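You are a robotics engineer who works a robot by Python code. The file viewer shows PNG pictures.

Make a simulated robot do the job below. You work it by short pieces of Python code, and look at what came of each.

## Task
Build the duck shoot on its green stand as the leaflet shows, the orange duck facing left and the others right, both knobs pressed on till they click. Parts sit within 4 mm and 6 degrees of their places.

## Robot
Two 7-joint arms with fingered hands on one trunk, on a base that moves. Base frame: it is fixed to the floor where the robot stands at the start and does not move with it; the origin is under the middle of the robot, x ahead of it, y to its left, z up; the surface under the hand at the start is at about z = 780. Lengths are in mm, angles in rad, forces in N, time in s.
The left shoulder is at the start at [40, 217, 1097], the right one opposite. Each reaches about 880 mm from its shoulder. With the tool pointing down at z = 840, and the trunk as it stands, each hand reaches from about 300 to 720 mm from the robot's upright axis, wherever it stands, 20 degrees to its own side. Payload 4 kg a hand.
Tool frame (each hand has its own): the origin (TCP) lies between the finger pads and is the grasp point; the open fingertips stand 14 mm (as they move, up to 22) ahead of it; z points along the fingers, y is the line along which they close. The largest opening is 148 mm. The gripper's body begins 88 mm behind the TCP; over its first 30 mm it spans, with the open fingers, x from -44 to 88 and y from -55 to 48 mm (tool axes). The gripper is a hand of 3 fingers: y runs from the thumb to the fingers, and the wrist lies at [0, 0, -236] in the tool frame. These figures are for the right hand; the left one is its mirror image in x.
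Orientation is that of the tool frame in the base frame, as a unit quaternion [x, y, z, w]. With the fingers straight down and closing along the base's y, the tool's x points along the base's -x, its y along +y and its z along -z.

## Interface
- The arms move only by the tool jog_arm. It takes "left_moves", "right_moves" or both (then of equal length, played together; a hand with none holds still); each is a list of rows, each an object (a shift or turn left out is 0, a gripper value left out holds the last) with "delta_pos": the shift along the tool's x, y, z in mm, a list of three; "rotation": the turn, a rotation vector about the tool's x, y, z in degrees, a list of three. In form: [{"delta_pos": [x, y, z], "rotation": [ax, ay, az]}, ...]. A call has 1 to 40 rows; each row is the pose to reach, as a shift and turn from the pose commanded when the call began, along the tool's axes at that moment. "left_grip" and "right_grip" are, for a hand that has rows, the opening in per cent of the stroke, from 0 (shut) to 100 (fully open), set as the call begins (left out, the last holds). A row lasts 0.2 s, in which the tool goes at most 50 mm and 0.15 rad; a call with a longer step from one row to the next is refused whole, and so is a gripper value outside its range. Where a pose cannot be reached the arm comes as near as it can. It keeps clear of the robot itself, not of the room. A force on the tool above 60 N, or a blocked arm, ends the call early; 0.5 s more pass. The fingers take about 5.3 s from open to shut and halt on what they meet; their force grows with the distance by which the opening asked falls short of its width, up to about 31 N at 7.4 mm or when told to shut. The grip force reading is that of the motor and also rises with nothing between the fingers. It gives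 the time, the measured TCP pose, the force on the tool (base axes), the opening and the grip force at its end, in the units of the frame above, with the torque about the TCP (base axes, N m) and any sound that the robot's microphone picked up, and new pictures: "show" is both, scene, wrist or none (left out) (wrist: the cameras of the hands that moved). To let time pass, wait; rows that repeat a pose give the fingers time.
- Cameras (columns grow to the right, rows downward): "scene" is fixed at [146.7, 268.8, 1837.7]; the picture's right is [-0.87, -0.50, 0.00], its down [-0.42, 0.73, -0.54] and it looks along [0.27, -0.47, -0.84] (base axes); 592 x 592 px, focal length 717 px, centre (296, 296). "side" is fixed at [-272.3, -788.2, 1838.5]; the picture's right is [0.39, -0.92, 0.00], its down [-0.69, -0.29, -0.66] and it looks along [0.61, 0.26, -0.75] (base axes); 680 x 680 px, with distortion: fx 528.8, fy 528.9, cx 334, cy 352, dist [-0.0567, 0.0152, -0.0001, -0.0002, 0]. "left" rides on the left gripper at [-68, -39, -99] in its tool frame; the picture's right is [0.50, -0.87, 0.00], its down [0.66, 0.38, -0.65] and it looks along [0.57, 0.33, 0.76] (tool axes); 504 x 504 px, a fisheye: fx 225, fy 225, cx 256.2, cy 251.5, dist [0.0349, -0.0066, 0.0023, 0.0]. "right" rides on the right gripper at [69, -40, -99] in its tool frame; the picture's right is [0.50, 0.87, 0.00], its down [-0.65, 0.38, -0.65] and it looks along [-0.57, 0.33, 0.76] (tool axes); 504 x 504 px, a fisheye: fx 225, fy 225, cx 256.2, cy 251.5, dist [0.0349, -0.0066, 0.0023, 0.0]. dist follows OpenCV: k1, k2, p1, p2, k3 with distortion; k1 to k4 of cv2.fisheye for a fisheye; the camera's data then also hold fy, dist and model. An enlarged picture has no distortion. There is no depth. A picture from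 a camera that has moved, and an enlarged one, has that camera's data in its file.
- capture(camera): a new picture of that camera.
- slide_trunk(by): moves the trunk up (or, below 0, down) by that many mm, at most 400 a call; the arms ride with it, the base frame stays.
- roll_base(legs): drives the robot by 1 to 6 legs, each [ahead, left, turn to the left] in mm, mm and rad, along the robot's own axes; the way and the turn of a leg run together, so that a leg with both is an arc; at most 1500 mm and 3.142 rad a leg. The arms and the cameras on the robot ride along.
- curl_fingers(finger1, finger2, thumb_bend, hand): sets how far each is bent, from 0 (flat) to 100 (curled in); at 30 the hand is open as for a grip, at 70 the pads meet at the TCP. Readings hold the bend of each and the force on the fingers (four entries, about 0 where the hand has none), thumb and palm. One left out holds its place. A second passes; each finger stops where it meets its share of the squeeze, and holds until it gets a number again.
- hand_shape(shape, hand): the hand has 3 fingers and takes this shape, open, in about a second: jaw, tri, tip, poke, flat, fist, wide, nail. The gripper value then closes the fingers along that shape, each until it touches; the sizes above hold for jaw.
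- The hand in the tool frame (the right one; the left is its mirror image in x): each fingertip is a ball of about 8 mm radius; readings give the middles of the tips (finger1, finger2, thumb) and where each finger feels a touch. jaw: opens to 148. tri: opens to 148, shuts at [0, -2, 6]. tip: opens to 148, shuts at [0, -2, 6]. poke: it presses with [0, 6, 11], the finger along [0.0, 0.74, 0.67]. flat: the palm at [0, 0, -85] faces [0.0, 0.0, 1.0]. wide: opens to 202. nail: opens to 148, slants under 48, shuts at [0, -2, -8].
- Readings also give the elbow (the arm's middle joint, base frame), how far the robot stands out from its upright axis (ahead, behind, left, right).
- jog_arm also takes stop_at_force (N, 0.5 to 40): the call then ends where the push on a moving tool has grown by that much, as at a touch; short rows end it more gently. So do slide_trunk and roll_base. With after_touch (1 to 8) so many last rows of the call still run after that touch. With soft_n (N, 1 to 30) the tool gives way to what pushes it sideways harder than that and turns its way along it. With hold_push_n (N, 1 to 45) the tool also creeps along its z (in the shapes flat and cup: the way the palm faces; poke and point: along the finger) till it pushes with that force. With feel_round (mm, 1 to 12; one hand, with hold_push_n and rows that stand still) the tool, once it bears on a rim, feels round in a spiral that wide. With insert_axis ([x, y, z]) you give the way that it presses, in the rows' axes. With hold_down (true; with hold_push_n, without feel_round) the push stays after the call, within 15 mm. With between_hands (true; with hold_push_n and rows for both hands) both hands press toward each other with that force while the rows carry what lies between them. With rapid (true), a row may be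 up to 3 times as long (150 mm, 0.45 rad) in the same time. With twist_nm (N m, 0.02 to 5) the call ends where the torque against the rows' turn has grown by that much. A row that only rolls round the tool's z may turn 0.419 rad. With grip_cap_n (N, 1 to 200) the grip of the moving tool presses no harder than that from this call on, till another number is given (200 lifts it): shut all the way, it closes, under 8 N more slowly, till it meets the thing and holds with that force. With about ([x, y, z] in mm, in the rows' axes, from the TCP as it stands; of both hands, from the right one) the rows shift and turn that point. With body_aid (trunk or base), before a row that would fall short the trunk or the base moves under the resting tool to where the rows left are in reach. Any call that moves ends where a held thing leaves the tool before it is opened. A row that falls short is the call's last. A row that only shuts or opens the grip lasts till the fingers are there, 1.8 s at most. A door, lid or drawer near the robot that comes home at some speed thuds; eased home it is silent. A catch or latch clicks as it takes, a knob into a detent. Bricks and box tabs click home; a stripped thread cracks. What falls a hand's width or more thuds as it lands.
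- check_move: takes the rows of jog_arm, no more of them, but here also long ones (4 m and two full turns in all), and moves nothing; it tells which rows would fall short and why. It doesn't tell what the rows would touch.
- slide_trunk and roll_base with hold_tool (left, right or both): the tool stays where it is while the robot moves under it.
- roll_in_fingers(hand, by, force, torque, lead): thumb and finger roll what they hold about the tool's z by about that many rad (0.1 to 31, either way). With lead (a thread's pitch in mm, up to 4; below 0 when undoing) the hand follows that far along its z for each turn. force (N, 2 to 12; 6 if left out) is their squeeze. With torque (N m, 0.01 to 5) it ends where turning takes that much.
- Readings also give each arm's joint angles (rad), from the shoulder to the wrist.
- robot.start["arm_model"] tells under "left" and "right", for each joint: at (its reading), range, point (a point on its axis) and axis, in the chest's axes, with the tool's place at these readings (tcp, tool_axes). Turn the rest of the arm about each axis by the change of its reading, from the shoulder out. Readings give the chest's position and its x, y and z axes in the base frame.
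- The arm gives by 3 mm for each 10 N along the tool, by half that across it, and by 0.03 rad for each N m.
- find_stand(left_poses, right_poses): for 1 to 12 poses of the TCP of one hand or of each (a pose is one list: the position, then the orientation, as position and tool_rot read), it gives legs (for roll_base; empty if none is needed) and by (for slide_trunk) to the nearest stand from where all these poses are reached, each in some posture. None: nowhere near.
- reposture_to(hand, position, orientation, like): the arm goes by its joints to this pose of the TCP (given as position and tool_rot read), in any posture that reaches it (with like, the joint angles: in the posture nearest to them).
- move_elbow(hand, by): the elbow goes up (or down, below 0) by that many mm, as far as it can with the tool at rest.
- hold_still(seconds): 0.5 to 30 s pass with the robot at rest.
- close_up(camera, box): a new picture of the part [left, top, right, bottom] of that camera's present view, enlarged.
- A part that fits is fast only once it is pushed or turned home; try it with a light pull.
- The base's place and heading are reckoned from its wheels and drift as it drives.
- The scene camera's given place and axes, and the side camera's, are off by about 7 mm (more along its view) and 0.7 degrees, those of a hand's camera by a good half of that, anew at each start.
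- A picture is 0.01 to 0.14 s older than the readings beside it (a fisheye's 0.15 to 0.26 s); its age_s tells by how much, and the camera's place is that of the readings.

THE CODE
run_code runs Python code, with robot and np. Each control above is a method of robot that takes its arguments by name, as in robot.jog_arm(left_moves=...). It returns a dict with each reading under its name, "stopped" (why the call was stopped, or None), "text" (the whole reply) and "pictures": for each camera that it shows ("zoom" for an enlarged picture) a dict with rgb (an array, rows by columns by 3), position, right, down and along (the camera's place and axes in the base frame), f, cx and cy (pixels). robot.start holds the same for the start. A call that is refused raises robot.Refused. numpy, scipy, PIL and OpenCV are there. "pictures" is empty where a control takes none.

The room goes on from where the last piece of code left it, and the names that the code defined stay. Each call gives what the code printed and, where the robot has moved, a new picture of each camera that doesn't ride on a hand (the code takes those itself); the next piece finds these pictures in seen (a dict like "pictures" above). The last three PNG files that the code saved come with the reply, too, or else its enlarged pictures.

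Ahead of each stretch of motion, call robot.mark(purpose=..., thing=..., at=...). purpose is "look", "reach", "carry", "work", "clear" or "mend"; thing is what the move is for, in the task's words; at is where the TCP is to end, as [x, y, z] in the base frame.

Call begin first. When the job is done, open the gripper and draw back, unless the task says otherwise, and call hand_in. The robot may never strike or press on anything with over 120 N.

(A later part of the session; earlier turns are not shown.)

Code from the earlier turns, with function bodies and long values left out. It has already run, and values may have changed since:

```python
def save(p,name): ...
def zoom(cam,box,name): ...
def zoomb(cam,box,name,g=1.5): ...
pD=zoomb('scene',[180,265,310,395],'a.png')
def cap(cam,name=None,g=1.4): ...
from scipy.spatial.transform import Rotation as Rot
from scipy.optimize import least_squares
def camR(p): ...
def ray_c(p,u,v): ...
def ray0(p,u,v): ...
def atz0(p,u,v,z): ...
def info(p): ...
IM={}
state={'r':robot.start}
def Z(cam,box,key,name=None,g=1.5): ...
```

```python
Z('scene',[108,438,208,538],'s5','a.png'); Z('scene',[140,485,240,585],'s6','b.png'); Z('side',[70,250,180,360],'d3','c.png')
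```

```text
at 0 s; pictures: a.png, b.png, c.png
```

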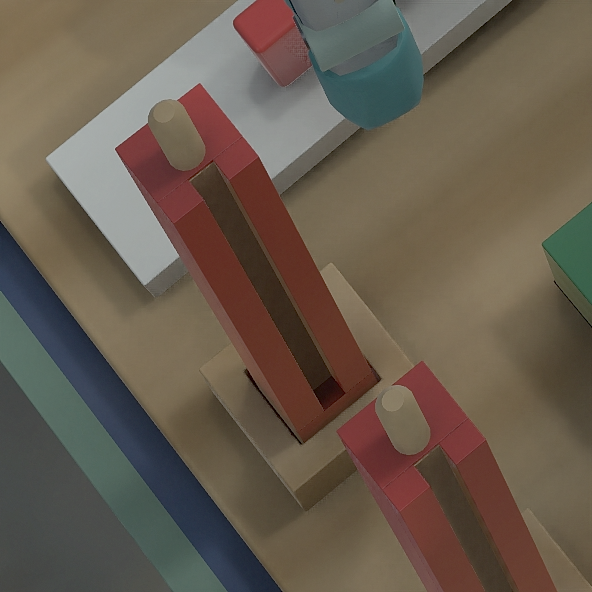

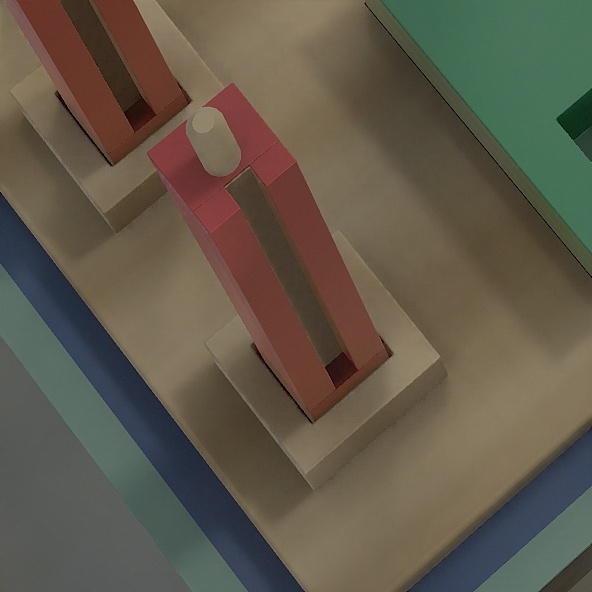

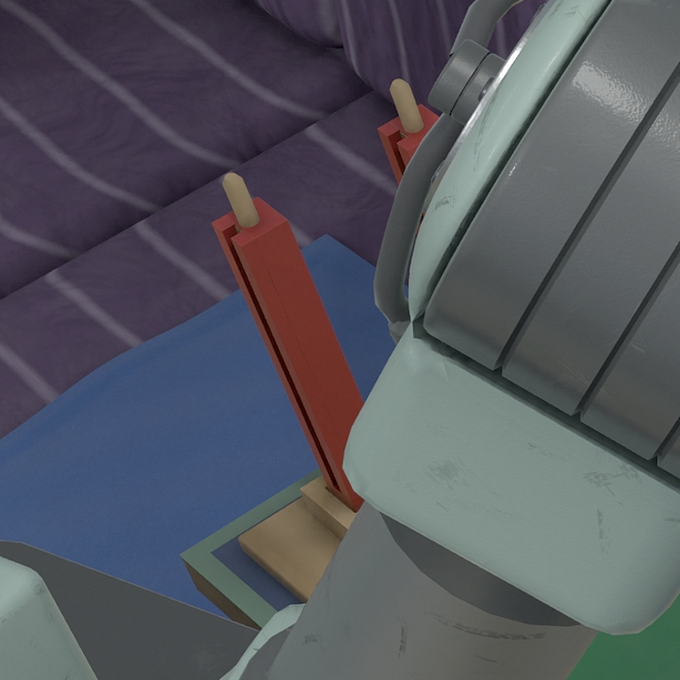

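```python
for k,p in (('sD',pD),):
    p=dict(p); p['cam']='scene'; IM[k]=p
OBS={}
def sq(n,**k): return {n+'_'+a:b for a,b in k.items()}
OBS['s1']={**dict(SBL=(27,233),SFL=(286,542),SFLb=(294,575),SBLb=(39,270)),**sq('HL',bl=(231,386),br=(304,323),fr=(363,393),fl=(290,456)),**sq('D1',bl=(284,127),br=(323,95),fr=(355,131),fl=(316,164))}
OBS['s2']={**dict(SBR=(267,85),SFR=(532,342),SFRb=(524,386)),**sq('HR',bl=(332,327),br=(395,274),fr=(456,334),fl=(393,387)),**sq('D3',bl=(111,314),br=(147,284),fr=(179,316),fl=(143,346))}
OBS['d1']={**dict(SFR=(285,407),SFRb=(300,451),SBR=(480,257),SBRb=(492,301),roofR=(466,10),Pt=(402,367),Pe=(362,303),Wt=(563,241),We=(584,222)),**sq('HR',fl=(257,336),bl=(302,302),br=(337,332),fr=(293,366)),**sq('D3',fl=(295,208),bl=(318,191),br=(337,208),fr=(315,225)),**sq('D2',fl=(188,123),bl=(211,107),br=(230,122),fr=(207,139)),**sq('hP',fl=(388,460),fr=(438,501),br=(497,454)),**sq('hW',fl=(544,335),fr=(593,374),br=(649,330))}
OBS['r2']={**dict(SBR=(56,100),SBRb=(41,78),SBL=(325,474),roofR=(25,373)),**sq('HR',br=(208,23),bl=(234,61),fl=(284,23)),**sq('D3',br=(174,175),fr=(199,157),fl=(212,176),bl=(187,194)),**sq('D2',br=(244,281),fr=(268,264),fl=(280,280),bl=(256,297)),**sq('D1',br=(305,371),fr=(327,357),fl=(338,370),bl=(315,384))}
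OBS['r1']={**dict(SFR=(325,305),SBR=(137,451),SBRb=(127,434)),**sq('HR',br=(264,384),fr=(308,351),fl=(328,389),bl=(283,420)),**sq('hP',br=(153,241),fr=(211,191),bl=(189,298)),**sq('hW',br=(15,374),fr=(63,328),fl=(95,378))}
OBS['r3']={**sq('hO',br=(222,64),fr=(266,20),fl=(305,66)),'roofR':(460,280)}
OBS['l1']={**dict(SBL=(41,201),SBLb=(37,181),SFL=(77,424)),**sq('HL',bl=(95,343),br=(146,334),fr=(150,381),fl=(101,390)),**sq('D1',bl=(204,222),br=(237,216),fr=(237,248),fl=(206,254)),**sq('D2',bl=(386,183),br=(420,177),fr=(416,210),fl=(384,216))}
OBS['l2']={**dict(SBR=(279,377),SBRb=(251,370),roofR=(123,243)),**sq('D3',bl=(144,440),br=(164,436),fr=(160,456),fl=(140,459)),**sq('D2',bl=(39,462),br=(57,459),fr=(55,477),fl=(37,480))}
OBS['l3']={**sq('PA',bl=(161,315),br=(212,304),tip=(185,357)),**sq('PB',bl=(218,463),br=(259,456)),**sq('hA',bl=(187,203),br=(248,190)),**sq('hB',br=(277,314),fr=(284,365)),**sq('roof',bl=(149,60),fl=(176,150))}
OBS['s5']={**sq('PA',bl=(115,150),br=(199,83),fr=(259,155),fl=(175,223),tip=(166,112)),**sq('PB',bl=(337,431),br=(421,361),fr=(487,439),fl=(403,512),tip=(394,398)),**sq('hA',bl=(199,369),br=(331,263)),**sq('roof',bl=(46,159),fl=(145,286))}
OBS['s6']={**sq('PB',bl=(148,153),br=(233,83),fr=(297,162),fl=(213,234),tip=(204,120)),**sq('hB',bl=(205,344),br=(340,233),fr=(442,357),fl=(309,473))}
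OBS['d3']={**sq('PB',fl=(212,224),fr=(240,250),br=(288,221),bl=(259,197),tip=(231,177)),**sq('PA',fl=(377,128),tip=(398,83)),'hB_fl':(300,488)}
OBS['s3']={**dict(Ot=(213,164),Oe=(169,146),Wt=(418,421),We=(467,337)),**sq('hO',bl=(114,336),fl=(184,400),fr=(262,342)),**sq('hW',bl=(308,519),fl=(385,586),fr=(462,524))}
OBS['s4']={**dict(Wt=(181,166),We=(231,83),Pt=(402,368),Pe=(367,360)),**sq('hW',bl=(72,264),fl=(149,333),fr=(225,271)),**sq('hP',bl=(278,459),fl=(360,531),fr=(436,467))}
OBS['d2']={**dict(Ot=(274,252),Oe=(240,190),Wt=(130,427),We=(151,408),roofR=(33,194),wRtf=(349,268),wRtb=(356,263),wRbf=(356,328)),**sq('hO',fl=(259,404),fr=(308,441),br=(361,398)),**sq('hW',fl=(111,521),fr=(160,561),br=(217,516))}
OBS['sD']=dict(wRtf=(538,133),wRbf=(539,188),wRtb=(531,126),roofR=(331,473))
CAMS=['scene','side','left','right']
CAL={c:np.zeros(6) for c in CAMS}
def orth(M):
    U,_,V=np.linalg.svd(M); return U@V
def campose(p,cal=None):
    c=(cal or CAL)[p['cam']]
    if '_R' not in p: p['_R']=orth(camR(p))
    R=p['_R']
    return np.array(p['position'],float)+R@c[:3], R@Rot.from_rotvec(np.radians(c[3:])).as_matrix()
def proj(p,X,cal=None):
    o,R=campose(p,cal); x=(np.asarray(X,float)-o)@R
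    if p.get('model')=='fisheye':
        r=np.hypot(x[...,0],x[...,1]); th=np.arctan2(r,x[...,2]); k=p['dist']; td=th*(1+k[0]*th**2+k[1]*th**4+k[2]*th**6)
        return np.stack([p['cx']+p['f']*td*x[...,0]/r,p['cy']+p['f']*td*x[...,1]/r],-1)
    a=x[...,0]/x[...,2]; b=x[...,1]/x[...,2]
    if p.get('model')=='radial':
        k=p['dist']; r2=a*a+b*b; s=1+k[0]*r2+k[1]*r2*r2; a=a*s;b=b*s
    return np.stack([p['cx']+p['f']*a,p['cy']+p['f']*b],-1)
def ray(p,u,v,cal=None):
    o,R=campose(p,cal); return o,R@ray_c(p,u,v)
def atz(k,u,v,z):
    o,d=ray(IM[k],u,v); return o+d*(z-o[2])/d[2]
def tri(obs):
    A=np.zeros((3,3));b=np.zeros(3)
    for k,(u,v) in obs:
        o,d=ray(IM[k],u,v); M=np.eye(3)-np.outer(d,d); A+=M;b+=M@o
    return np.linalg.solve(A,b)
TOP=lambda n: n in('SBL','SFL','SBR','SFR') or n[:3] in('HL_','HR_','D1_','D2_','D3_')
def BA(verbose=True):
    global CAL,PT
    names={}
    for k,o in OBS.items():
        for n,uv in o.items(): names.setdefault(n,[]).append((k,uv))
    names={n:o for n,o in names.items() if len({tuple(np.round(IM[k]['position'],-1)) for k,_ in o})>1}
    nl=list(names); ix={n:i for i,n in enumerate(nl)}
    X0=np.array([tri(names[n]) for n in nl]); top=[ix[n] for n in nl if TOP(n)]
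    per={k:([ix[n] for n in o if n in ix],np.array([o[n] for n in o if n in ix],float)) for k,o in OBS.items()}
    per={k:v for k,v in per.items() if len(v[0])}
    def f(x,det=False):
        cal={c:x[6*i:6*i+6] for i,c in enumerate(CAMS)}; X=x[24:].reshape(-1,3); res=[];D={}
        for k,(ii,uv) in per.items():
            p=IM[k]; e=(proj(p,X[ii],cal)-uv); dep=(X[ii]-p['position'])@p['along']; mm=dep/p['f']
            sig=np.hypot(1.2*mm,0.15); D[k]=e*mm[:,None]; res.append((e*(mm/sig)[:,None]).ravel())
        if det: return D
        for c in CAMS: res.append(cal[c]/(np.array([4,4,7,.45,.45,.45])*(1 if c in('scene','side') else .55)))
        res.append((X[top,2]-X[top,2].mean())/0.1)
        return np.concatenate(res)
    s=least_squares(f,np.concatenate([CAL[c] for c in CAMS]+[X0.ravel()]),loss='soft_l1',f_scale=2,x_scale='jac')
    CAL={c:s.x[6*i:6*i+6] for i,c in enumerate(CAMS)}; PT={n:s.x[24:].reshape(-1,3)[ix[n]] for n in nl}
    if verbose:
        C=np.linalg.inv(s.jac.T@s.jac); sd=np.sqrt(np.diag(C))
        for i,c in enumerate(CAMS): print(c,CAL[c],sd[6*i:6*i+6])
        print({k:round(float(np.sqrt((e**2).mean())),2) for k,e in f(s.x,True).items()}); print('sd pt',sd[24:27])
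BA()
def ctr(n): return np.mean([PT[n+'_'+a] for a in('bl','br','fr','fl')],0)
def setkit():
    global K0,KR,KY
    v=(PT['SBL']-PT['SBR']+PT['SFL']-PT['SFR']+ctr('HL')-ctr('HR')); KY=np.degrees(np.arctan2(v[1],v[0]))-90
    KR=Rot.from_euler('z',KY,degrees=True).as_matrix(); K0=(ctr('HL')+ctr('HR'))/2; print('kit',K0,KY)
setkit()
tok=lambda X:(np.asarray(X)-K0)@KR
frk=lambda x:K0+np.asarray(x,float)@KR.T
for n in sorted(PT): print(n,tok(PT[n]))
```

```text
scene [-2.58 -1.51  2.21  0.15 -0.94 -0.1 ] [2.91 2.85 3.83 0.16 0.17 0.14]
side [-0.84  0.04  1.5   0.07 -0.62 -0.36] [3.2  2.93 5.07 0.13 0.15 0.15]
left [-0.53 -0.69  0.99 -0.1   0.09 -0.1 ] [1.92 1.9  2.24 0.18 0.18 0.15]
right [ 0.25 -0.61 -6.12  0.13 -0.32  0.1 ] [1.8  1.84 2.49 0.18 0.18 0.17]
{'s1': 0.1, 's2': 0.11, 'd1': 0.21, 'r2': 0.41, 'r1': 0.44, 'r3': 0.34, 'l1': 0.25, 'l2': 0.39, 'l3': 0.81, 's5': 0.09, 's6': 0.08, 'd3': 0.32, 's3': 0.15, 's4': 0.14, 'd2': 0.18, 'sD': 0.18}
sd pt [2.22 2.19 2.91]
kit [342.21 -58.88 819.96] -17.88144214744655
D1_bl [52.54 76.54 -0.  ]
D1_br [52.49 64.    0.02]
D1_fl [39.93 76.51 -0.  ]
D1_fr [40.11 64.03  0.01]
D2_bl [52.47  6.45  0.  ]
D2_br [52.37 -6.1   0.01]
D2_fl [40.06  6.26 -0.  ]
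D2_fr [40.04 -6.15 -0.01]
D3_bl [ 52.35 -63.87  -0.  ]
D3_br [ 52.24 -76.51  -0.  ]
D3_fl [ 40.16 -63.97  -0.  ]
D3_fr [ 40.11 -76.63   0.  ]
HL_bl [ 11.29 126.6   -0.01]
HL_br [ 11.25 103.94   0.  ]
HL_fl [-11.15 126.65  -0.  ]
HL_fr [-11.24 104.15   0.  ]
HR_bl [  11.22 -104.21   -0.  ]
HR_br [  11.17 -126.45    0.01]
HR_fl [ -11.16 -104.11   -0.  ]
HR_fr [ -11.37 -126.58   -0.  ]
Oe [ 158.64 -179.65  107.34]
Ot [ 158.06 -195.54   83.9 ]
PA_bl [ 99.61 211.88 146.14]
PA_br [ 99.82 189.82 146.31]
PA_fl [ 77.96 211.42 146.05]
PA_tip [ 89.18 200.54 169.44]
PB_bl [ 19.76 211.51 145.24]
PB_br [ 19.84 189.87 145.08]
PB_fl [ -2.46 211.26 145.21]
PB_fr [ -2.12 189.64 144.76]
PB_tip [  9.05 200.35 169.65]
Pe [  -2.17 -179.35   75.97]
Pt [  -2.34 -195.69   51.21]
SBL [ 73.78 140.25  -0.01]
SBLb [ 74.3  140.64 -28.75]
SBR [  73.71 -140.17   -0.01]
SBRb [  74.01 -140.76  -28.36]
SFL [-26.06 140.02  -0.01]
SFR [ -25.92 -139.68   -0.01]
SFRb [ -26.1  -140.34  -29.19]
We [  78.3  -211.74   75.28]
Wt [  77.87 -195.65   51.3 ]
hA_bl [109.51 220.56 -12.74]
hA_br [108.87 181.01 -11.06]
hB_br [ 28.31 180.98 -12.99]
hB_fl [-11.31 219.94 -11.14]
hB_fr [-11.21 180.83 -11.3 ]
hO_br [ 179.51 -210.15  -12.36]
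hO_fl [ 150.18 -181.12  -12.58]
hO_fr [ 149.55 -210.57  -12.36]
hP_bl [  18.59 -180.22  -11.4 ]
hP_br [  18.48 -211.24  -12.08]
hP_fl [ -10.82 -181.38  -12.05]
hP_fr [ -10.59 -210.3   -12.8 ]
hW_br [  99.78 -209.36  -14.21]
hW_fl [  69.74 -181.26  -11.86]
hW_fr [  69.35 -210.46  -11.75]
roofR [160.37 -31.26  -0.5 ]
roof_bl [180.78 218.69 -16.53]
roof_fl [137.39 218.55 -17.43]
wRbf [ 211.46 -173.11  -24.94]
wRtb [ 215.61 -173.35   12.82]
wRtf [ 211.64 -173.22   12.87]
at 0 s; pictures: none, as the robot has not moved
```

```python
def kz(k,u,v,z): return tok(atz(k,u,v,K0[2]+z))
def kplane(k,u,v,ax,val):
    o,d=ray(IM[k],u,v); o=tok(o); d=d@KR; return o+d*(val-o[ax])/d[ax]
print('groove B',[kz('s6',*p,145.1) for p in [(225,186),(251,165),(268,186),(241,208)]])
print('groove bottom',[kplane('s6',*p,0,-2.3) for p in [(335,388),(358,368)]])
print('hole bottom HL',kplane('s1',309,353,0,11.25),'D1',kplane('s1',330,134,0,52.5),'HR',kplane('s2',389,313,0,11.25),'D3',kplane('s2',145,313,0,52.3))
print('stem O',[kz('s3',*p,-12.3) for p in [(159,333),(186,362),(219,336),(153,336),(186,367),(223,339)]])
print('wave',[kplane('sD',*p,0,211.6) for p in [(538,133),(539,188),(61,490),(76,539),(160,414),(254,343),(351,271),(444,201),(300,292)]])
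print('knobs',tok(tri([('sD',(352,85)),('d2',(428,174))])),tok(tri([('sD',(196,187)),('d2',(316,92))])))
Z('scene',[205,265,275,335],'s7','a.png'); Z('left',[280,0,440,100],'l4','b.png'); Z('scene',[165,345,275,455],'s8','c.png')
```

```text
groove B [array([  3.73, 203.72, 145.1 ]), array([  3.64, 197.19, 145.1 ]), array([ -2.12, 197.15, 145.1 ]), array([ -2.04, 203.94, 145.1 ])]
groove bottom [array([ -2.3 , 204.18,  -3.37]), array([ -2.3 , 197.42,  -3.25])]
hole bottom HL [ 11.25 104.41 -22.52] D1 [ 52.5   64.06 -27.48] HR [  11.25 -126.71  -24.51] D3 [ 52.3  -76.21 -17.64]
stem O [array([ 171.38, -190.74,  -12.3 ]), array([ 159.18, -189.89,  -12.3 ]), array([ 159.25, -202.74,  -12.3 ]), array([ 171.79, -188.79,  -12.3 ]), array([ 157.96, -188.76,  -12.3 ]), array([ 157.76, -202.9 ,  -12.3 ])]
wave [array([ 211.6 , -173.4 ,   12.26]), array([ 211.6 , -173.38,  -25.73]), array([211.6 ,  45.4 ,  12.84]), array([211.6 ,  45.18, -25.64]), array([211.6 ,   2.18,  13.92]), array([211.6 , -39.8 ,  14.24]), array([211.6 , -84.21,  13.76]), array([ 211.6 , -127.99,   13.92]), array([211.6 , -61.7 ,  24.72])]
knobs [ 285.32 -144.41   -8.8 ] [288.36 -71.93  -8.35]
at 0 s; pictures: a.png, b.png, c.png
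```

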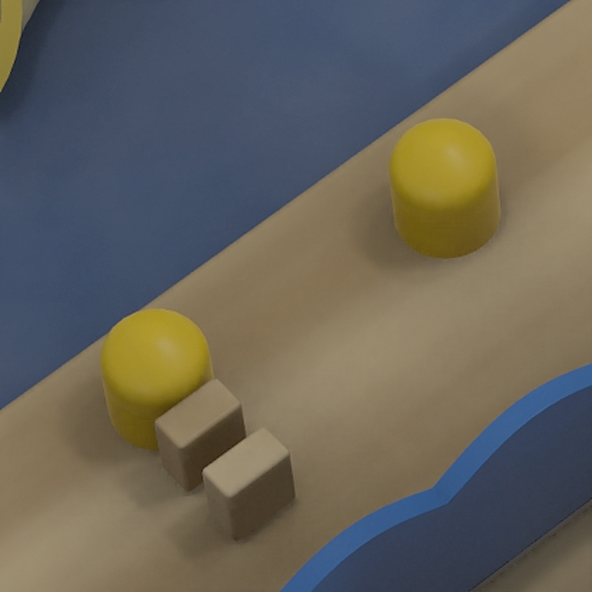

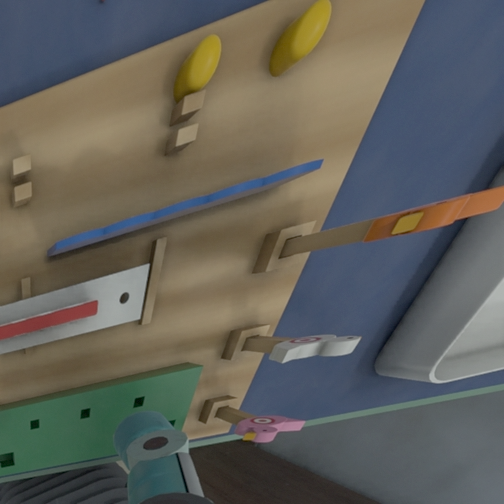

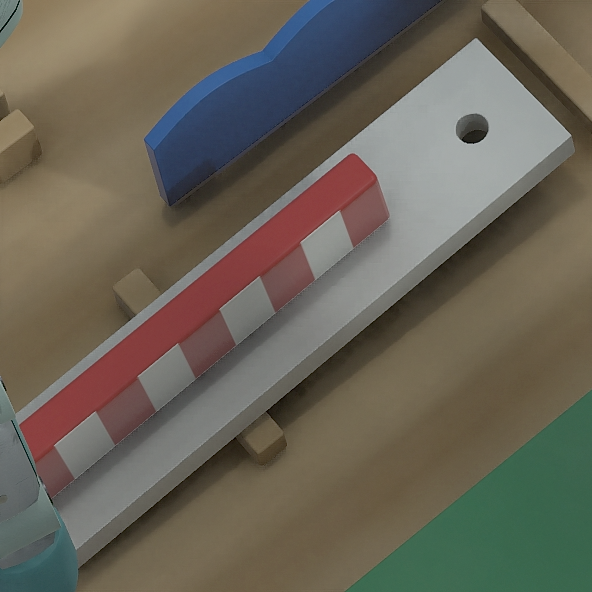

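```python
from scipy.ndimage import gaussian_filter1d
RDOWN=np.diag([-1.,1,-1])
def Ryaw(psi): return Rot.from_euler('z',psi,degrees=True).as_matrix()@RDOWN
def pose(h):
    s=state['r']; return np.array(s[h+'_position'],float),Rot.from_quat(s[h+'_tool_rot']).as_matrix()
def yaw_of(R): return np.degrees(np.arctan2(-R[0,1],R[1,1]))
def mkrows(h,Ps,Rs):
    p0,R0=pose(h)
    return [dict(delta_pos=[float(a) for a in R0.T@(P-p0)],rotation=[float(a) for a in Rot.from_matrix(R0.T@R).as_rotvec(degrees=True)]) for P,R in zip(Ps,Rs)]
def plan(h,way,R1=None,turn=None,win=(0,1),vmax=38,wmax=0.135,blend=10,nmin=3,n=None):
    """smooth path through base-frame waypoints; turn = yaw change in deg (sign picks the way round); win = part of the way in which it turns"""
    p0,R0=pose(h)
    if R1 is None: R1=R0
    W=np.array([p0]+[np.asarray(w,float) for w in way]); d=np.r_[0,np.cumsum(np.linalg.norm(np.diff(W,axis=0),axis=1)+1e-6)]
    N=1000; s=np.linspace(0,d[-1],N); P=np.stack([np.interp(s,d,W[:,i]) for i in range(3)],1)
    sg=min(blend/d[-1]*N,N/10); pad=int(4*sg)+2
    Pp=np.r_[2*P[0]-P[pad:0:-1],P,2*P[-1]-P[-2:-pad-2:-1]]; P=gaussian_filter1d(Pp,sg,axis=0)[pad:-pad]
    dy=(yaw_of(R1)-yaw_of(R0)+180)%360-180
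    if turn is not None: dy+=360*round((turn-dy)/360)
    rest=Rot.from_matrix((Rot.from_euler('z',dy,degrees=True).as_matrix()@R0).T@R1).as_rotvec()
    a=np.clip((s/d[-1]-win[0])/(win[1]-win[0]),0,1); a=0.5*a+0.5*a*a*(3-2*a)
    ang=np.hypot(np.radians(dy),np.linalg.norm(rest))
    c=np.r_[0,np.cumsum(((np.linalg.norm(np.diff(P,axis=0),axis=1)/vmax)**4+(np.diff(a)*ang/wmax)**4)**.25+1e-9)]
    ramp=3.0; nn=n or int(max(nmin,np.ceil(c[-1]+ramp) if c[-1]>ramp else np.ceil(2*np.sqrt(c[-1]*ramp))))
    t=np.linspace(0,nn,nn*20+1); v=np.minimum(1,np.minimum(t,nn-t)/ramp); q=np.r_[0,np.cumsum((v[1:]+v[:-1])/2)]; q=q[20::20]/q[-1]*c[-1]
    Ps=np.stack([np.interp(q,c,P[:,i]) for i in range(3)],1); A=np.interp(q,c,a)
    Rs=[Rot.from_euler('z',dy*x,degrees=True).as_matrix()@R0@Rot.from_rotvec(rest*x).as_matrix() for x in A]
    state['plan']=Ps
    return mkrows(h,Ps,Rs)
LOG=[]
def rep(r,h):
    state['r']=r; LOG.append(r)
    for h in ([h] if h!='both' else ['left','right']):
        p,R=pose(h)
        print(f"t={r['clock']} stop={r['stopped']} {h} kit={tok(p)} yawK={(yaw_of(R)-KY+180)%360-180:.2f} zaxK(deg)={np.degrees((R[:,2]@KR)[:2])} F={np.array(r[h+'_ft_force'])@KR} T={np.array(r[h+'_wrist_torque'])@KR} w={r[h+'_gripper_width']} g={r[h+'_grip_force']}")
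        print('  tips',r[h+'_fingertips'],'ff',r[h+'_finger forces'],'q',r[h+'_joint angles'],'elbow',r[h+'_elbow'])
    ex={k:v for k,v in r.items() if k not in robot.start}
    if ex: print('  extra',ex)
def jog(h,rows,grip=None,**kw):
    a={h+'_moves':rows}
    if grip is not None: a[h+'_grip']=grip
    r=robot.jog_arm(**a,**kw); rep(r,h); return r
def chk(h,rows): print(robot.check_move(**{h+'_moves':rows})['text'])
def RK(a): return Ryaw(KY+a)
def mark(purpose,thing,at): robot.mark(purpose=purpose,thing=thing,at=[float(round(x,1)) for x in at])
seq=[((80,-195.6,150),90),((80,-195.6,63),90),((80,-195.6,120),90),((41,70,120),90),((41,70,67),90),((160,-195.6,170),90),((160,-195.6,96),90),((41,0,150),90),((41,0,100),90),((0,-195.6,150),90),((0,-195.6,63),90),((0,-195.6,120),90),((25,-130,120),180),((51,-70,120),269),((51,-70,67),269),((220,-64,150),269),((220,-64,20),269),((5,0,220),269),((5,0,50),269)]
chk('right',mkrows('right',[frk(p) for p,a in seq],[RK(a) for p,a in seq]))
rows=plan('right',[frk((80,-195.6,200)),frk((80,-195.6,135))],RK(90),win=(0,.8)); print(len(rows)); chk('right',rows)
```

```text
right hand would fall short: row 4, 5, 6, 8, 9, 10, 11, 12, 13, 14, 15, 16, 17, 18, 19 (row 4: joint 1, 2 at its end (1 is at the shoulder); short by 119.0 mm and 0.0 rad; another posture of the arm reaches the last pose; with body_aid the robot looks for a place from which the rows are in reach)
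right fingertips at the last pose, as now bent (base frame): [[409.0, -6.0, 865.0], [363.0, -140.0, 865.0], [270.0, -33.0, 865.0]]
14
every row is in reach
right fingertips at the last pose, as now bent (base frame): [[297.0, -324.0, 950.0], [341.0, -189.0, 950.0], [436.0, -294.0, 951.0]]
at 0 s; pictures: scene, side
```

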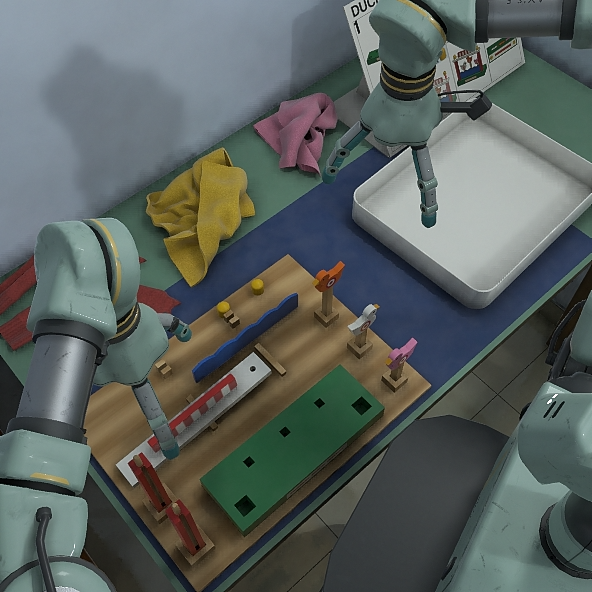

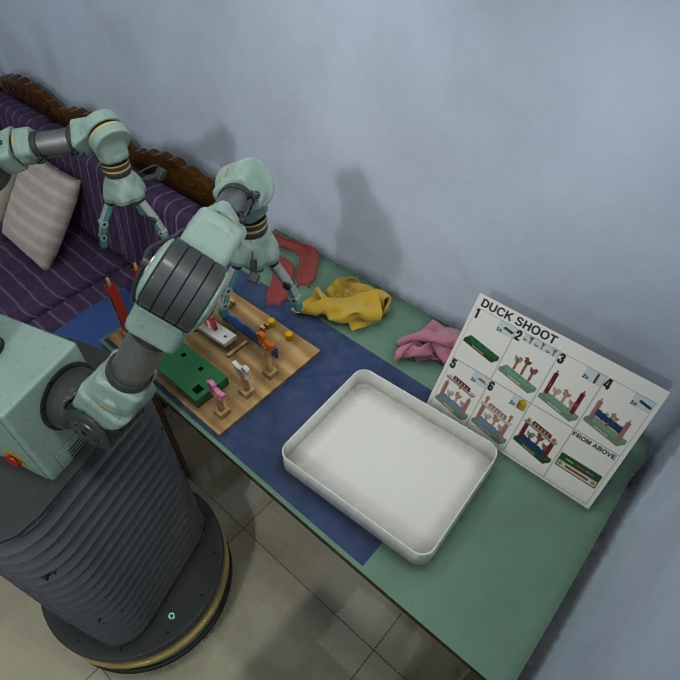

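```python
AM=robot.start['arm_model']
def fk(h,q,pts=False):
    m=AM[h]; R=np.eye(3); t=np.zeros(3); J=[]
    for i in range(7):
        a=np.array(m['axis'][i]); a/=np.linalg.norm(a); p=np.array(m['point'][i]); J.append(R@p+t)
        Ri=Rot.from_rotvec(a*(q[i]-m['at'][i])).as_matrix(); t=t+R@(p-Ri@p); R=R@Ri
    s=state['r']; C=np.array(s['chest axes']).T; c=np.array(s['chest position'])
    P=c+C@(R@np.array(m['tcp'])+t); RR=C@R@np.array(m['tool_axes']).T
    return (P,RR,[c+C@j for j in J]) if pts else (P,RR)
def ik(h,P,R,q0,w=0.5):
    lo,hi=np.array(AM[h]['range']).T; q0=np.clip(q0,lo+.02,hi-.02)
    def f(q):
        p,r=fk(h,q); return np.r_[p-P,300*Rot.from_matrix(orth(r.T@R)).as_rotvec(),w*(q-q0)]
    s=least_squares(f,q0,bounds=(lo+.01,hi-.01)); return s.x,np.linalg.norm(s.fun[:6])
for h in('left','right'): print(fk(h,state['r'][h+'_joint angles'])[0],pose(h)[0])
def cs(h,seq): chk(h,mkrows(h,[frk(p) for p,a in seq],[RK(a) for p,a in seq]))
print('L white 90'); cs('left',[((80,-195.6,200),90),((80,-195.6,63),90),((80,-195.6,120),90),((41,70,120),90),((41,70,67),90),((160,-195.6,170),90),((160,-195.6,96),90),((41,0,150),90),((41,0,100),90)])
print('R orange,pink'); cs('right',[((160,-195.6,170),90),((160,-195.6,96),90),((41,0,150),90),((41,0,100),90),((0,-195.6,150),90),((0,-195.6,63),90),((0,-195.6,120),90),((25,-130,120),180),((51,-70,120),269),((51,-70,67),269)])
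print('R pink'); cs('right',[((0,-195.6,150),90),((0,-195.6,63),90),((0,-195.6,120),90),((25,-130,120),180),((51,-70,120),269),((51,-70,67),269)])
qm=np.array(state['r']['left_joint angles'])
rng=np.random.default_rng(0); lo,hi=np.array(AM['right']['range']).T
for i in range(14):
    q,e=ik('right',frk((80,-195.6,170)),RK(90),rng.uniform(lo,hi)*.6+(lo+hi)/2*.4)
    if e<1: print(q,fk('right',q,True)[2][3])
```

```text
[ 483.11   58.6  1103.35] [ 488.5   56.8 1100.5]
[ 369.74 -340.56 1137.86] [ 374.3 -341.5 1135.2]
L white 90
left hand would fall short: row 1, 2, 3, 6, 7, 8 (row 1: the arm would meet the robot's body; short by 44.0 mm and 0.157 rad; another posture of the arm reaches the last pose; with body_aid the robot looks for a place from which the rows are in reach)
left fingertips at the last pose, as now bent (base frame): [[362.0, 10.0, 915.0], [318.0, -125.0, 915.0], [457.0, -96.0, 915.0]]
R orange,pink
right hand would fall short: row 3, 4, 5, 6, 7, 8, 9, 10 (row 3: joint 1, 2 at its end (1 is at the shoulder); short by 50.0 mm and 0.017 rad; another posture of the arm reaches the last pose; with body_aid the robot looks for a place from which the rows are in reach)
right fingertips at the last pose, as now bent (base frame): [[431.0, -87.0, 882.0], [385.0, -221.0, 882.0], [292.0, -114.0, 882.0]]
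R pink
right hand would fall short: row 2, 3, 4, 5, 6 (row 2: joint 4 at its end (1 is at the shoulder); short by 88.0 mm and 0.0 rad; another posture of the arm reaches the last pose; with body_aid the robot looks for a place from which the rows are in reach)
right fingertips at the last pose, as now bent (base frame): [[431.0, -87.0, 882.0], [385.0, -221.0, 882.0], [292.0, -114.0, 882.0]]
[ 2.66 -0.39  2.56  2.22  0.52  1.   -0.96] [ 219.98  -92.36 1391.27]
[ 2.66 -0.39  2.56  2.22  0.52  1.   -0.96] [ 219.98  -92.36 1391.27]
[ 1.65  1.01 -1.18  2.22 -2.19  2.44  0.65] [ 256.5  -510.16 1126.71]
[-0.35  2.54  0.33  2.22 -1.16  1.09  0.78] [ 172.46 -414.97 1375.22]
[-0.35  2.56  0.31  2.22 -1.14  1.07  0.77] [ 171.83 -410.54 1378.64]
[ 2.03  1.04 -1.67  2.22  2.62 -2.04 -0.95] [ 230.47 -515.23 1189.44]
[-0.35  2.56  0.31  2.22 -1.14  1.07  0.77] [ 171.83 -410.54 1378.64]
[-0.42  2.42  0.48  2.22 -1.32  1.26  0.85] [ 179.22 -447.87 1344.75]
at 0 s; pictures: scene, side
```

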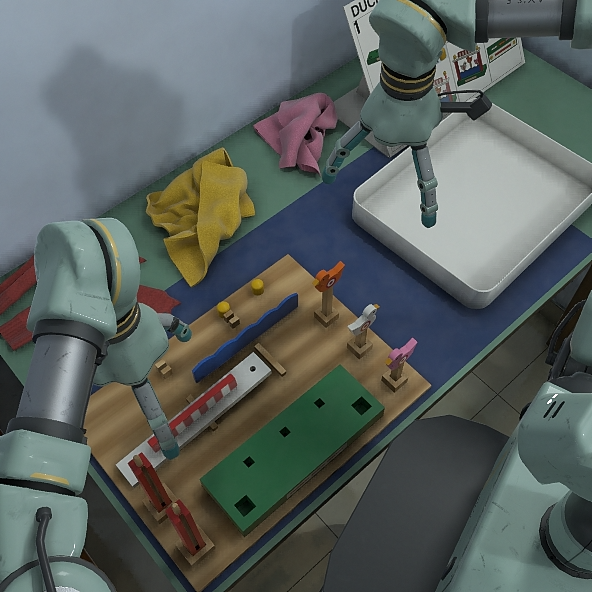

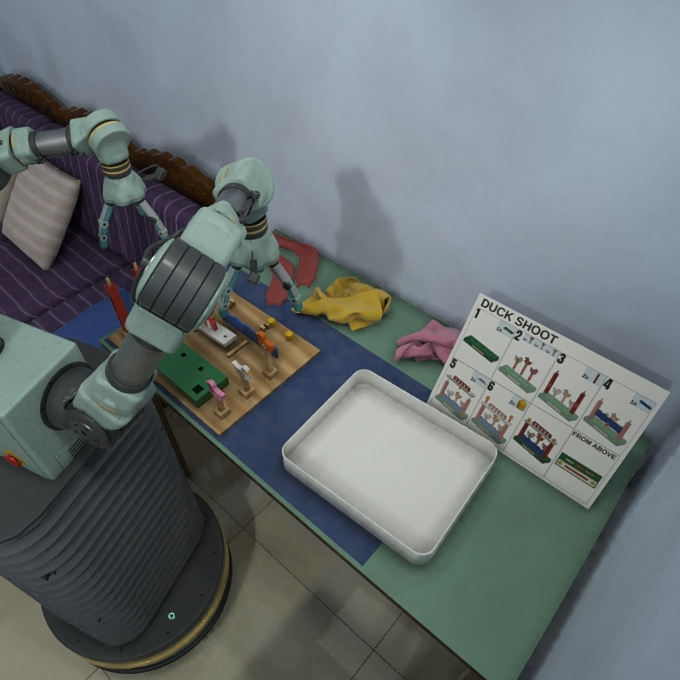

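```python
def PQ(p,a): return [float(x) for x in np.r_[frk(p),Rot.from_matrix(RK(a)).as_quat()]]
RP=[((0,-195.6,63),90),((0,-195.6,120),90),((41,70,67),90),((41,70,120),90),((51,-70,67),270),((220,-64,20),270),((5,0,230),270),((5,0,50),270),((288,-72,-12),180),((285,-144,-12),180),((0,115,180),180),((0,-115,180),180)]
LP=[((89,200,125),90),((9,200,125),90),((0,115,130),180),((0,-115,130),0),((0,-115,180),0),((160,80,10),90),((0,0,180),90),((0,0,220),90)]
print(robot.find_stand(right_poses=[PQ(*x) for x in RP])['text'])
print(robot.find_stand(left_poses=[PQ(*x) for x in LP])['text'])
print(robot.find_stand(left_poses=[PQ(*x) for x in LP],right_poses=[PQ(*x) for x in RP])['text'])
for off in ([50,0,0],):
    q=np.array([2.1,.8,-1.6,2.1,-1.8,2.0,.6])
    for p,a in RP:
        q0=q.copy(); q0[6]=.9-np.radians(a-90); s,e=ik('right',frk(p)+off,RK(a),q0); print('R',p,a,s,round(e,1))
    q=np.array(state['r']['left_joint angles'])
    for p,a in LP:
        q0=q.copy(); q0[6]=np.radians(a-90); s,e=ik('left',frk(p)+off,RK(a),q0); print('L',p,a,s,round(e,1))
```

```text
legs: [[75.0, 0.0, 0.0]]
by: -200.0
legs: [[0.0, -75.0, 0.0]]
by: 0.0
legs: [[75.0, 0.0, 0.0]]
by: -200.0
R (0, -195.6, 63) 90 [ 1.79  1.02 -1.75  2.42 -2.05  1.8   1.14] 0.0
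R (0, -195.6, 120) 90 [ 1.93  1.01 -1.69  2.39 -1.92  1.9   1.06] 0.0
R (41, 70, 67) 90 [ 1.71  0.25 -1.67  1.74 -2.01  1.79  1.23] 0.0
R (41, 70, 120) 90 [ 1.81  0.25 -1.64  1.72 -1.93  1.85  1.18] 0.0
R (51, -70, 67) 270 [ 1.74  0.64 -1.7   2.07 -2.03  1.79 -1.97] 0.0
R (220, -64, 20) 270 [ 1.65  0.51 -1.8   1.34 -1.97  1.69 -2.52] 0.0
R (5, 0, 230) 270 [ 2.04  0.41 -1.55  1.88 -1.76  2.   -2.  ] 0.0
R (5, 0, 50) 270 [ 1.67  0.42 -1.66  2.06 -2.08  1.79 -1.76] 0.0
R (288, -72, -12) 180 [ 1.57  0.37 -1.8   0.89 -1.93  1.66 -1.25] 0.0
R (285, -144, -12) 180 [ 1.59  0.56 -1.82  1.07 -1.93  1.64 -1.26] 0.0
R (0, 115, 180) 180 [ 1.92  0.11 -1.58  1.62 -1.84  1.92 -0.37] 0.0
R (0, -115, 180) 180 [ 1.99  0.74 -1.59  2.22 -1.8   1.95 -0.42] 0.0
L (89, 200, 125) 90 [ 1.85  0.4  -1.76  1.48 -1.89  1.83  0.16] 0.0
L (9, 200, 125) 90 [ 1.86  0.56 -1.71  1.85 -1.91  1.84  0.38] 0.0
L (0, 115, 130) 180 [ 1.84  0.38 -1.63  1.89 -1.91  1.86  2.16] 0.0
L (0, -115, 130) 0 [ 1.83 -0.21 -1.56  1.54 -1.91  1.87 -0.72] 0.0
L (0, -115, 180) 0 [ 1.94 -0.21 -1.52  1.49 -1.82  1.91 -0.79] 0.0
L (160, 80, 10) 90 [ 1.62  0.01 -1.79  1.07 -1.94  1.68  0.22] 0.0
L (0, 0, 180) 90 [ 1.92  0.09 -1.54  1.73 -1.83  1.91  0.71] 0.0
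L (0, 0, 220) 90 [ 2.01  0.09 -1.53  1.66 -1.77  1.96  0.64] 0.0
at 0 s; pictures: scene, side
```

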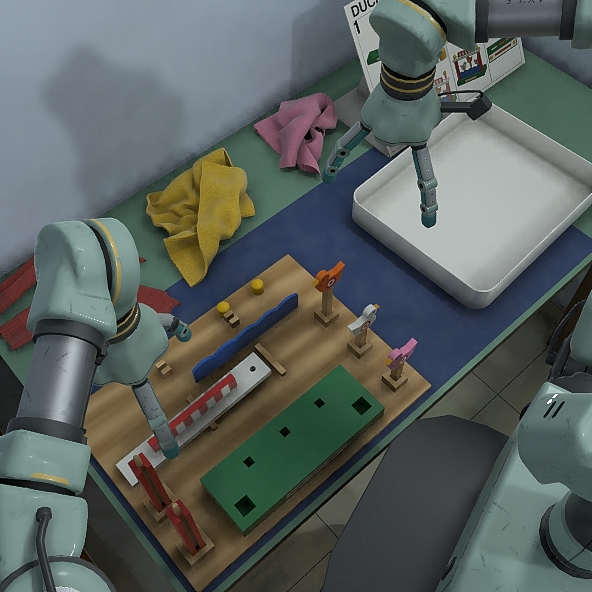

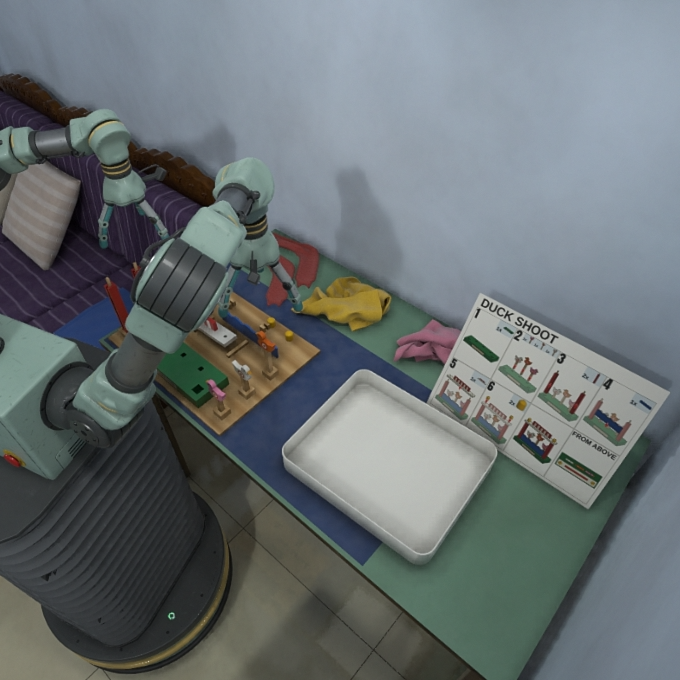

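```python
def PQo(p,a,off): return [float(x) for x in np.r_[frk(p)+off,Rot.from_matrix(RK(a)).as_quat()]]
for off in ([50,0,0],[55,25,0],[55,50,0],[65,0,0]):
    print(off,repr(robot.find_stand(left_poses=[PQo(*x,off) for x in LP])['text']),repr(robot.find_stand(right_poses=[PQo(*x,off) for x in RP])['text']))
```

```text
[50, 0, 0] 'legs: [[0.0, 0.0, -0.262]]\nby: 0.0' 'legs: [[75.0, 75.0, 0.0]]\nby: -100.0'
[55, 25, 0] 'legs: [[0.0, 0.0, -0.262]]\nby: 0.0' 'legs: [[75.0, 0.0, 0.0], [0.0, 0.0, 0.262]]\nby: -200.0'
[55, 50, 0] 'legs: [[0.0, 0.0, -0.262]]\nby: 0.0' 'legs: [[75.0, 0.0, 0.0], [0.0, 0.0, 0.262]]\nby: -200.0'
[65, 0, 0] 'legs: [[0.0, -75.0, 0.0], [0.0, 0.0, -0.262]]\nby: 0.0' 'legs: [[75.0, 0.0, 0.0], [0.0, 0.0, 0.262]]\nby: -200.0'
at 0 s; pictures: scene, side
```

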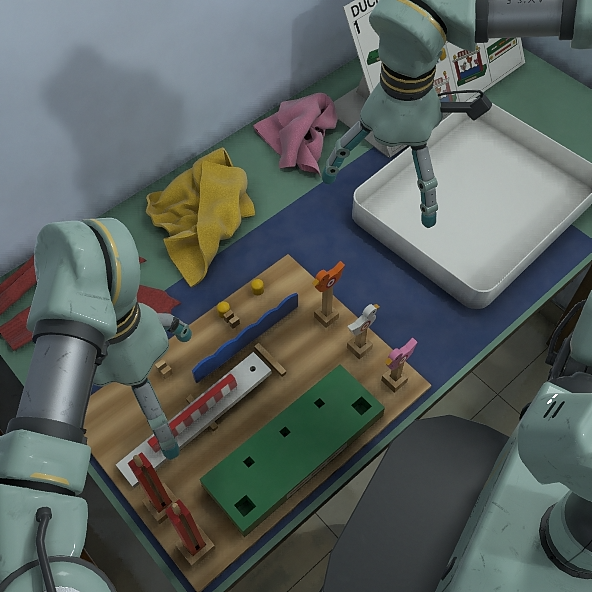

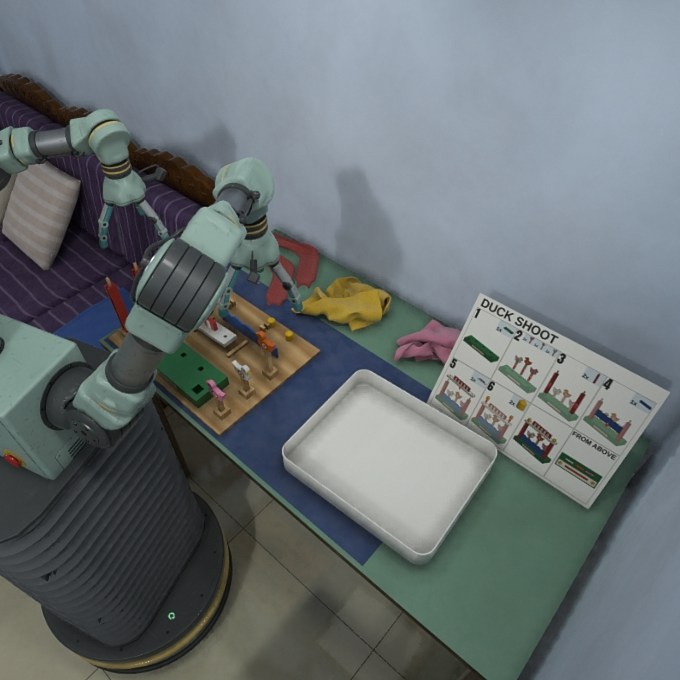

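```python
off=[50,0,0]
for x in RP: print('R',x,repr(robot.find_stand(right_poses=[PQo(*x,off)])['text']))
for x in LP: print('L',x,repr(robot.find_stand(left_poses=[PQo(*x,off)])['text']))
def cso(h,seq,off): chk(h,mkrows(h,[frk(p)+off for p,a in seq],[RK(a) for p,a in seq]))
cso('left',[((89,200,125),90),((89,200,180),90),((0,-115,180),0),((0,-115,130),0),((9,200,200),90),((9,200,125),90),((0,115,180),180),((0,115,130),180),((160,80,200),90),((160,80,10),90),((0,0,220),90),((0,0,180),90)],off)
```

```text
R ((0, -195.6, 63), 90) 'legs: []\nby: 0.0'
R ((0, -195.6, 120), 90) 'legs: []\nby: 0.0'
R ((41, 70, 67), 90) 'legs: []\nby: 100.0'
R ((41, 70, 120), 90) 'legs: [[0.0, 75.0, 0.0]]\nby: 0.0'
R ((51, -70, 67), 270) 'legs: []\nby: 0.0'
R ((220, -64, 20), 270) 'legs: [[0.0, 0.0, 0.262]]\nby: 0.0'
R ((5, 0, 230), 270) 'legs: []\nby: 0.0'
R ((5, 0, 50), 270) 'legs: []\nby: 0.0'
R ((288, -72, -12), 180) 'legs: [[0.0, 0.0, 0.524]]\nby: 0.0'
R ((285, -144, -12), 180) 'legs: [[0.0, 0.0, 0.524]]\nby: 0.0'
R ((0, 115, 180), 180) 'legs: [[0.0, 75.0, 0.0]]\nby: 0.0'
R ((0, -115, 180), 180) 'legs: []\nby: 0.0'
L ((89, 200, 125), 90) 'legs: []\nby: 0.0'
L ((9, 200, 125), 90) 'legs: []\nby: 0.0'
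L ((0, 115, 130), 180) 'legs: []\nby: 0.0'
L ((0, -115, 130), 0) 'legs: []\nby: 0.0'
L ((0, -115, 180), 0) 'legs: []\nby: 0.0'
L ((160, 80, 10), 90) 'legs: [[0.0, -75.0, 0.0], [0.0, 0.0, -0.262]]\nby: 0.0'
L ((0, 0, 180), 90) 'legs: []\nby: 0.0'
L ((0, 0, 220), 90) 'legs: []\nby: 0.0'
every row is in reach
left fingertips at the last pose, as now bent (base frame): [[373.0, 23.0, 995.0], [329.0, -112.0, 995.0], [468.0, -83.0, 995.0]]
at 0 s; pictures: scene, side
```

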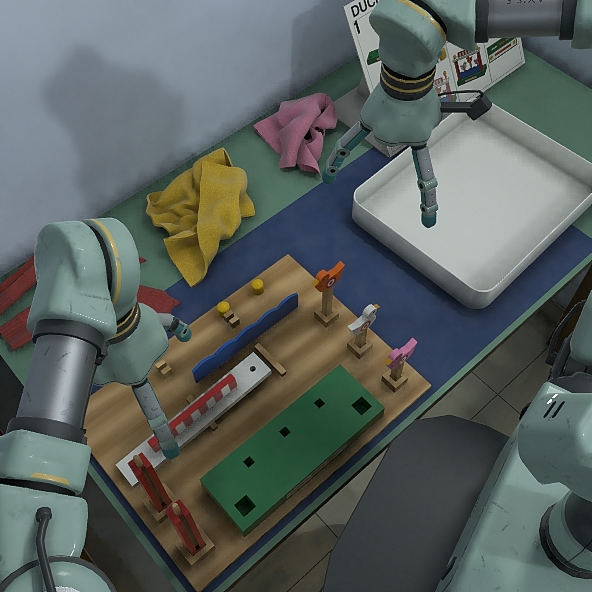

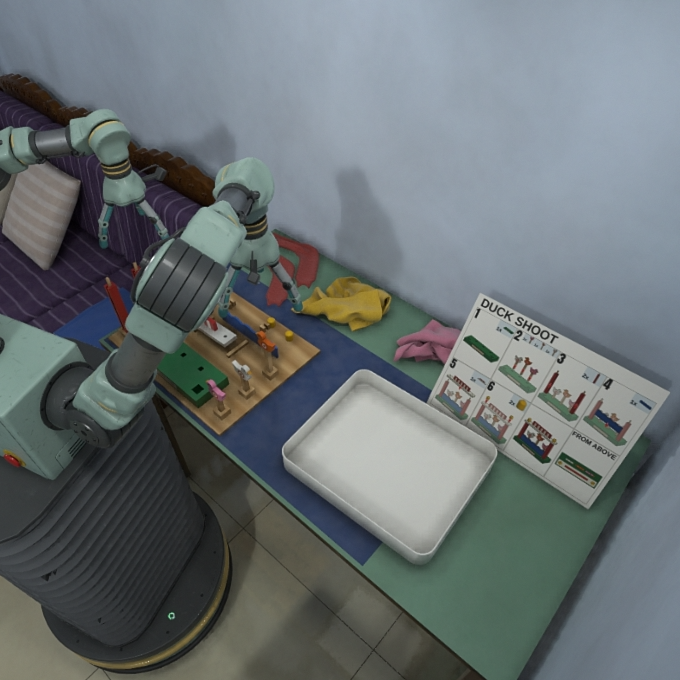

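```python
def csm(seq,off): chk('left',mkrows('left',[(frk(p)+off)*[1,-1,1] for p,a in seq],[Ryaw(70) for p,a in seq]))
csm(RP,[50,0,0]); csm(RP,[35,0,0]); csm(RP,[65,0,0])
```

```text
every row is in reach
left fingertips at the last pose, as now bent (base frame): [[341.0, 251.0, 994.0], [292.0, 117.0, 994.0], [432.0, 142.0, 994.0]]
every row is in reach
left fingertips at the last pose, as now bent (base frame): [[326.0, 251.0, 994.0], [277.0, 117.0, 994.0], [417.0, 142.0, 994.0]]
every row is in reach
left fingertips at the last pose, as now bent (base frame): [[356.0, 251.0, 994.0], [307.0, 117.0, 994.0], [447.0, 142.0, 994.0]]
at 0 s; pictures: scene, side
```

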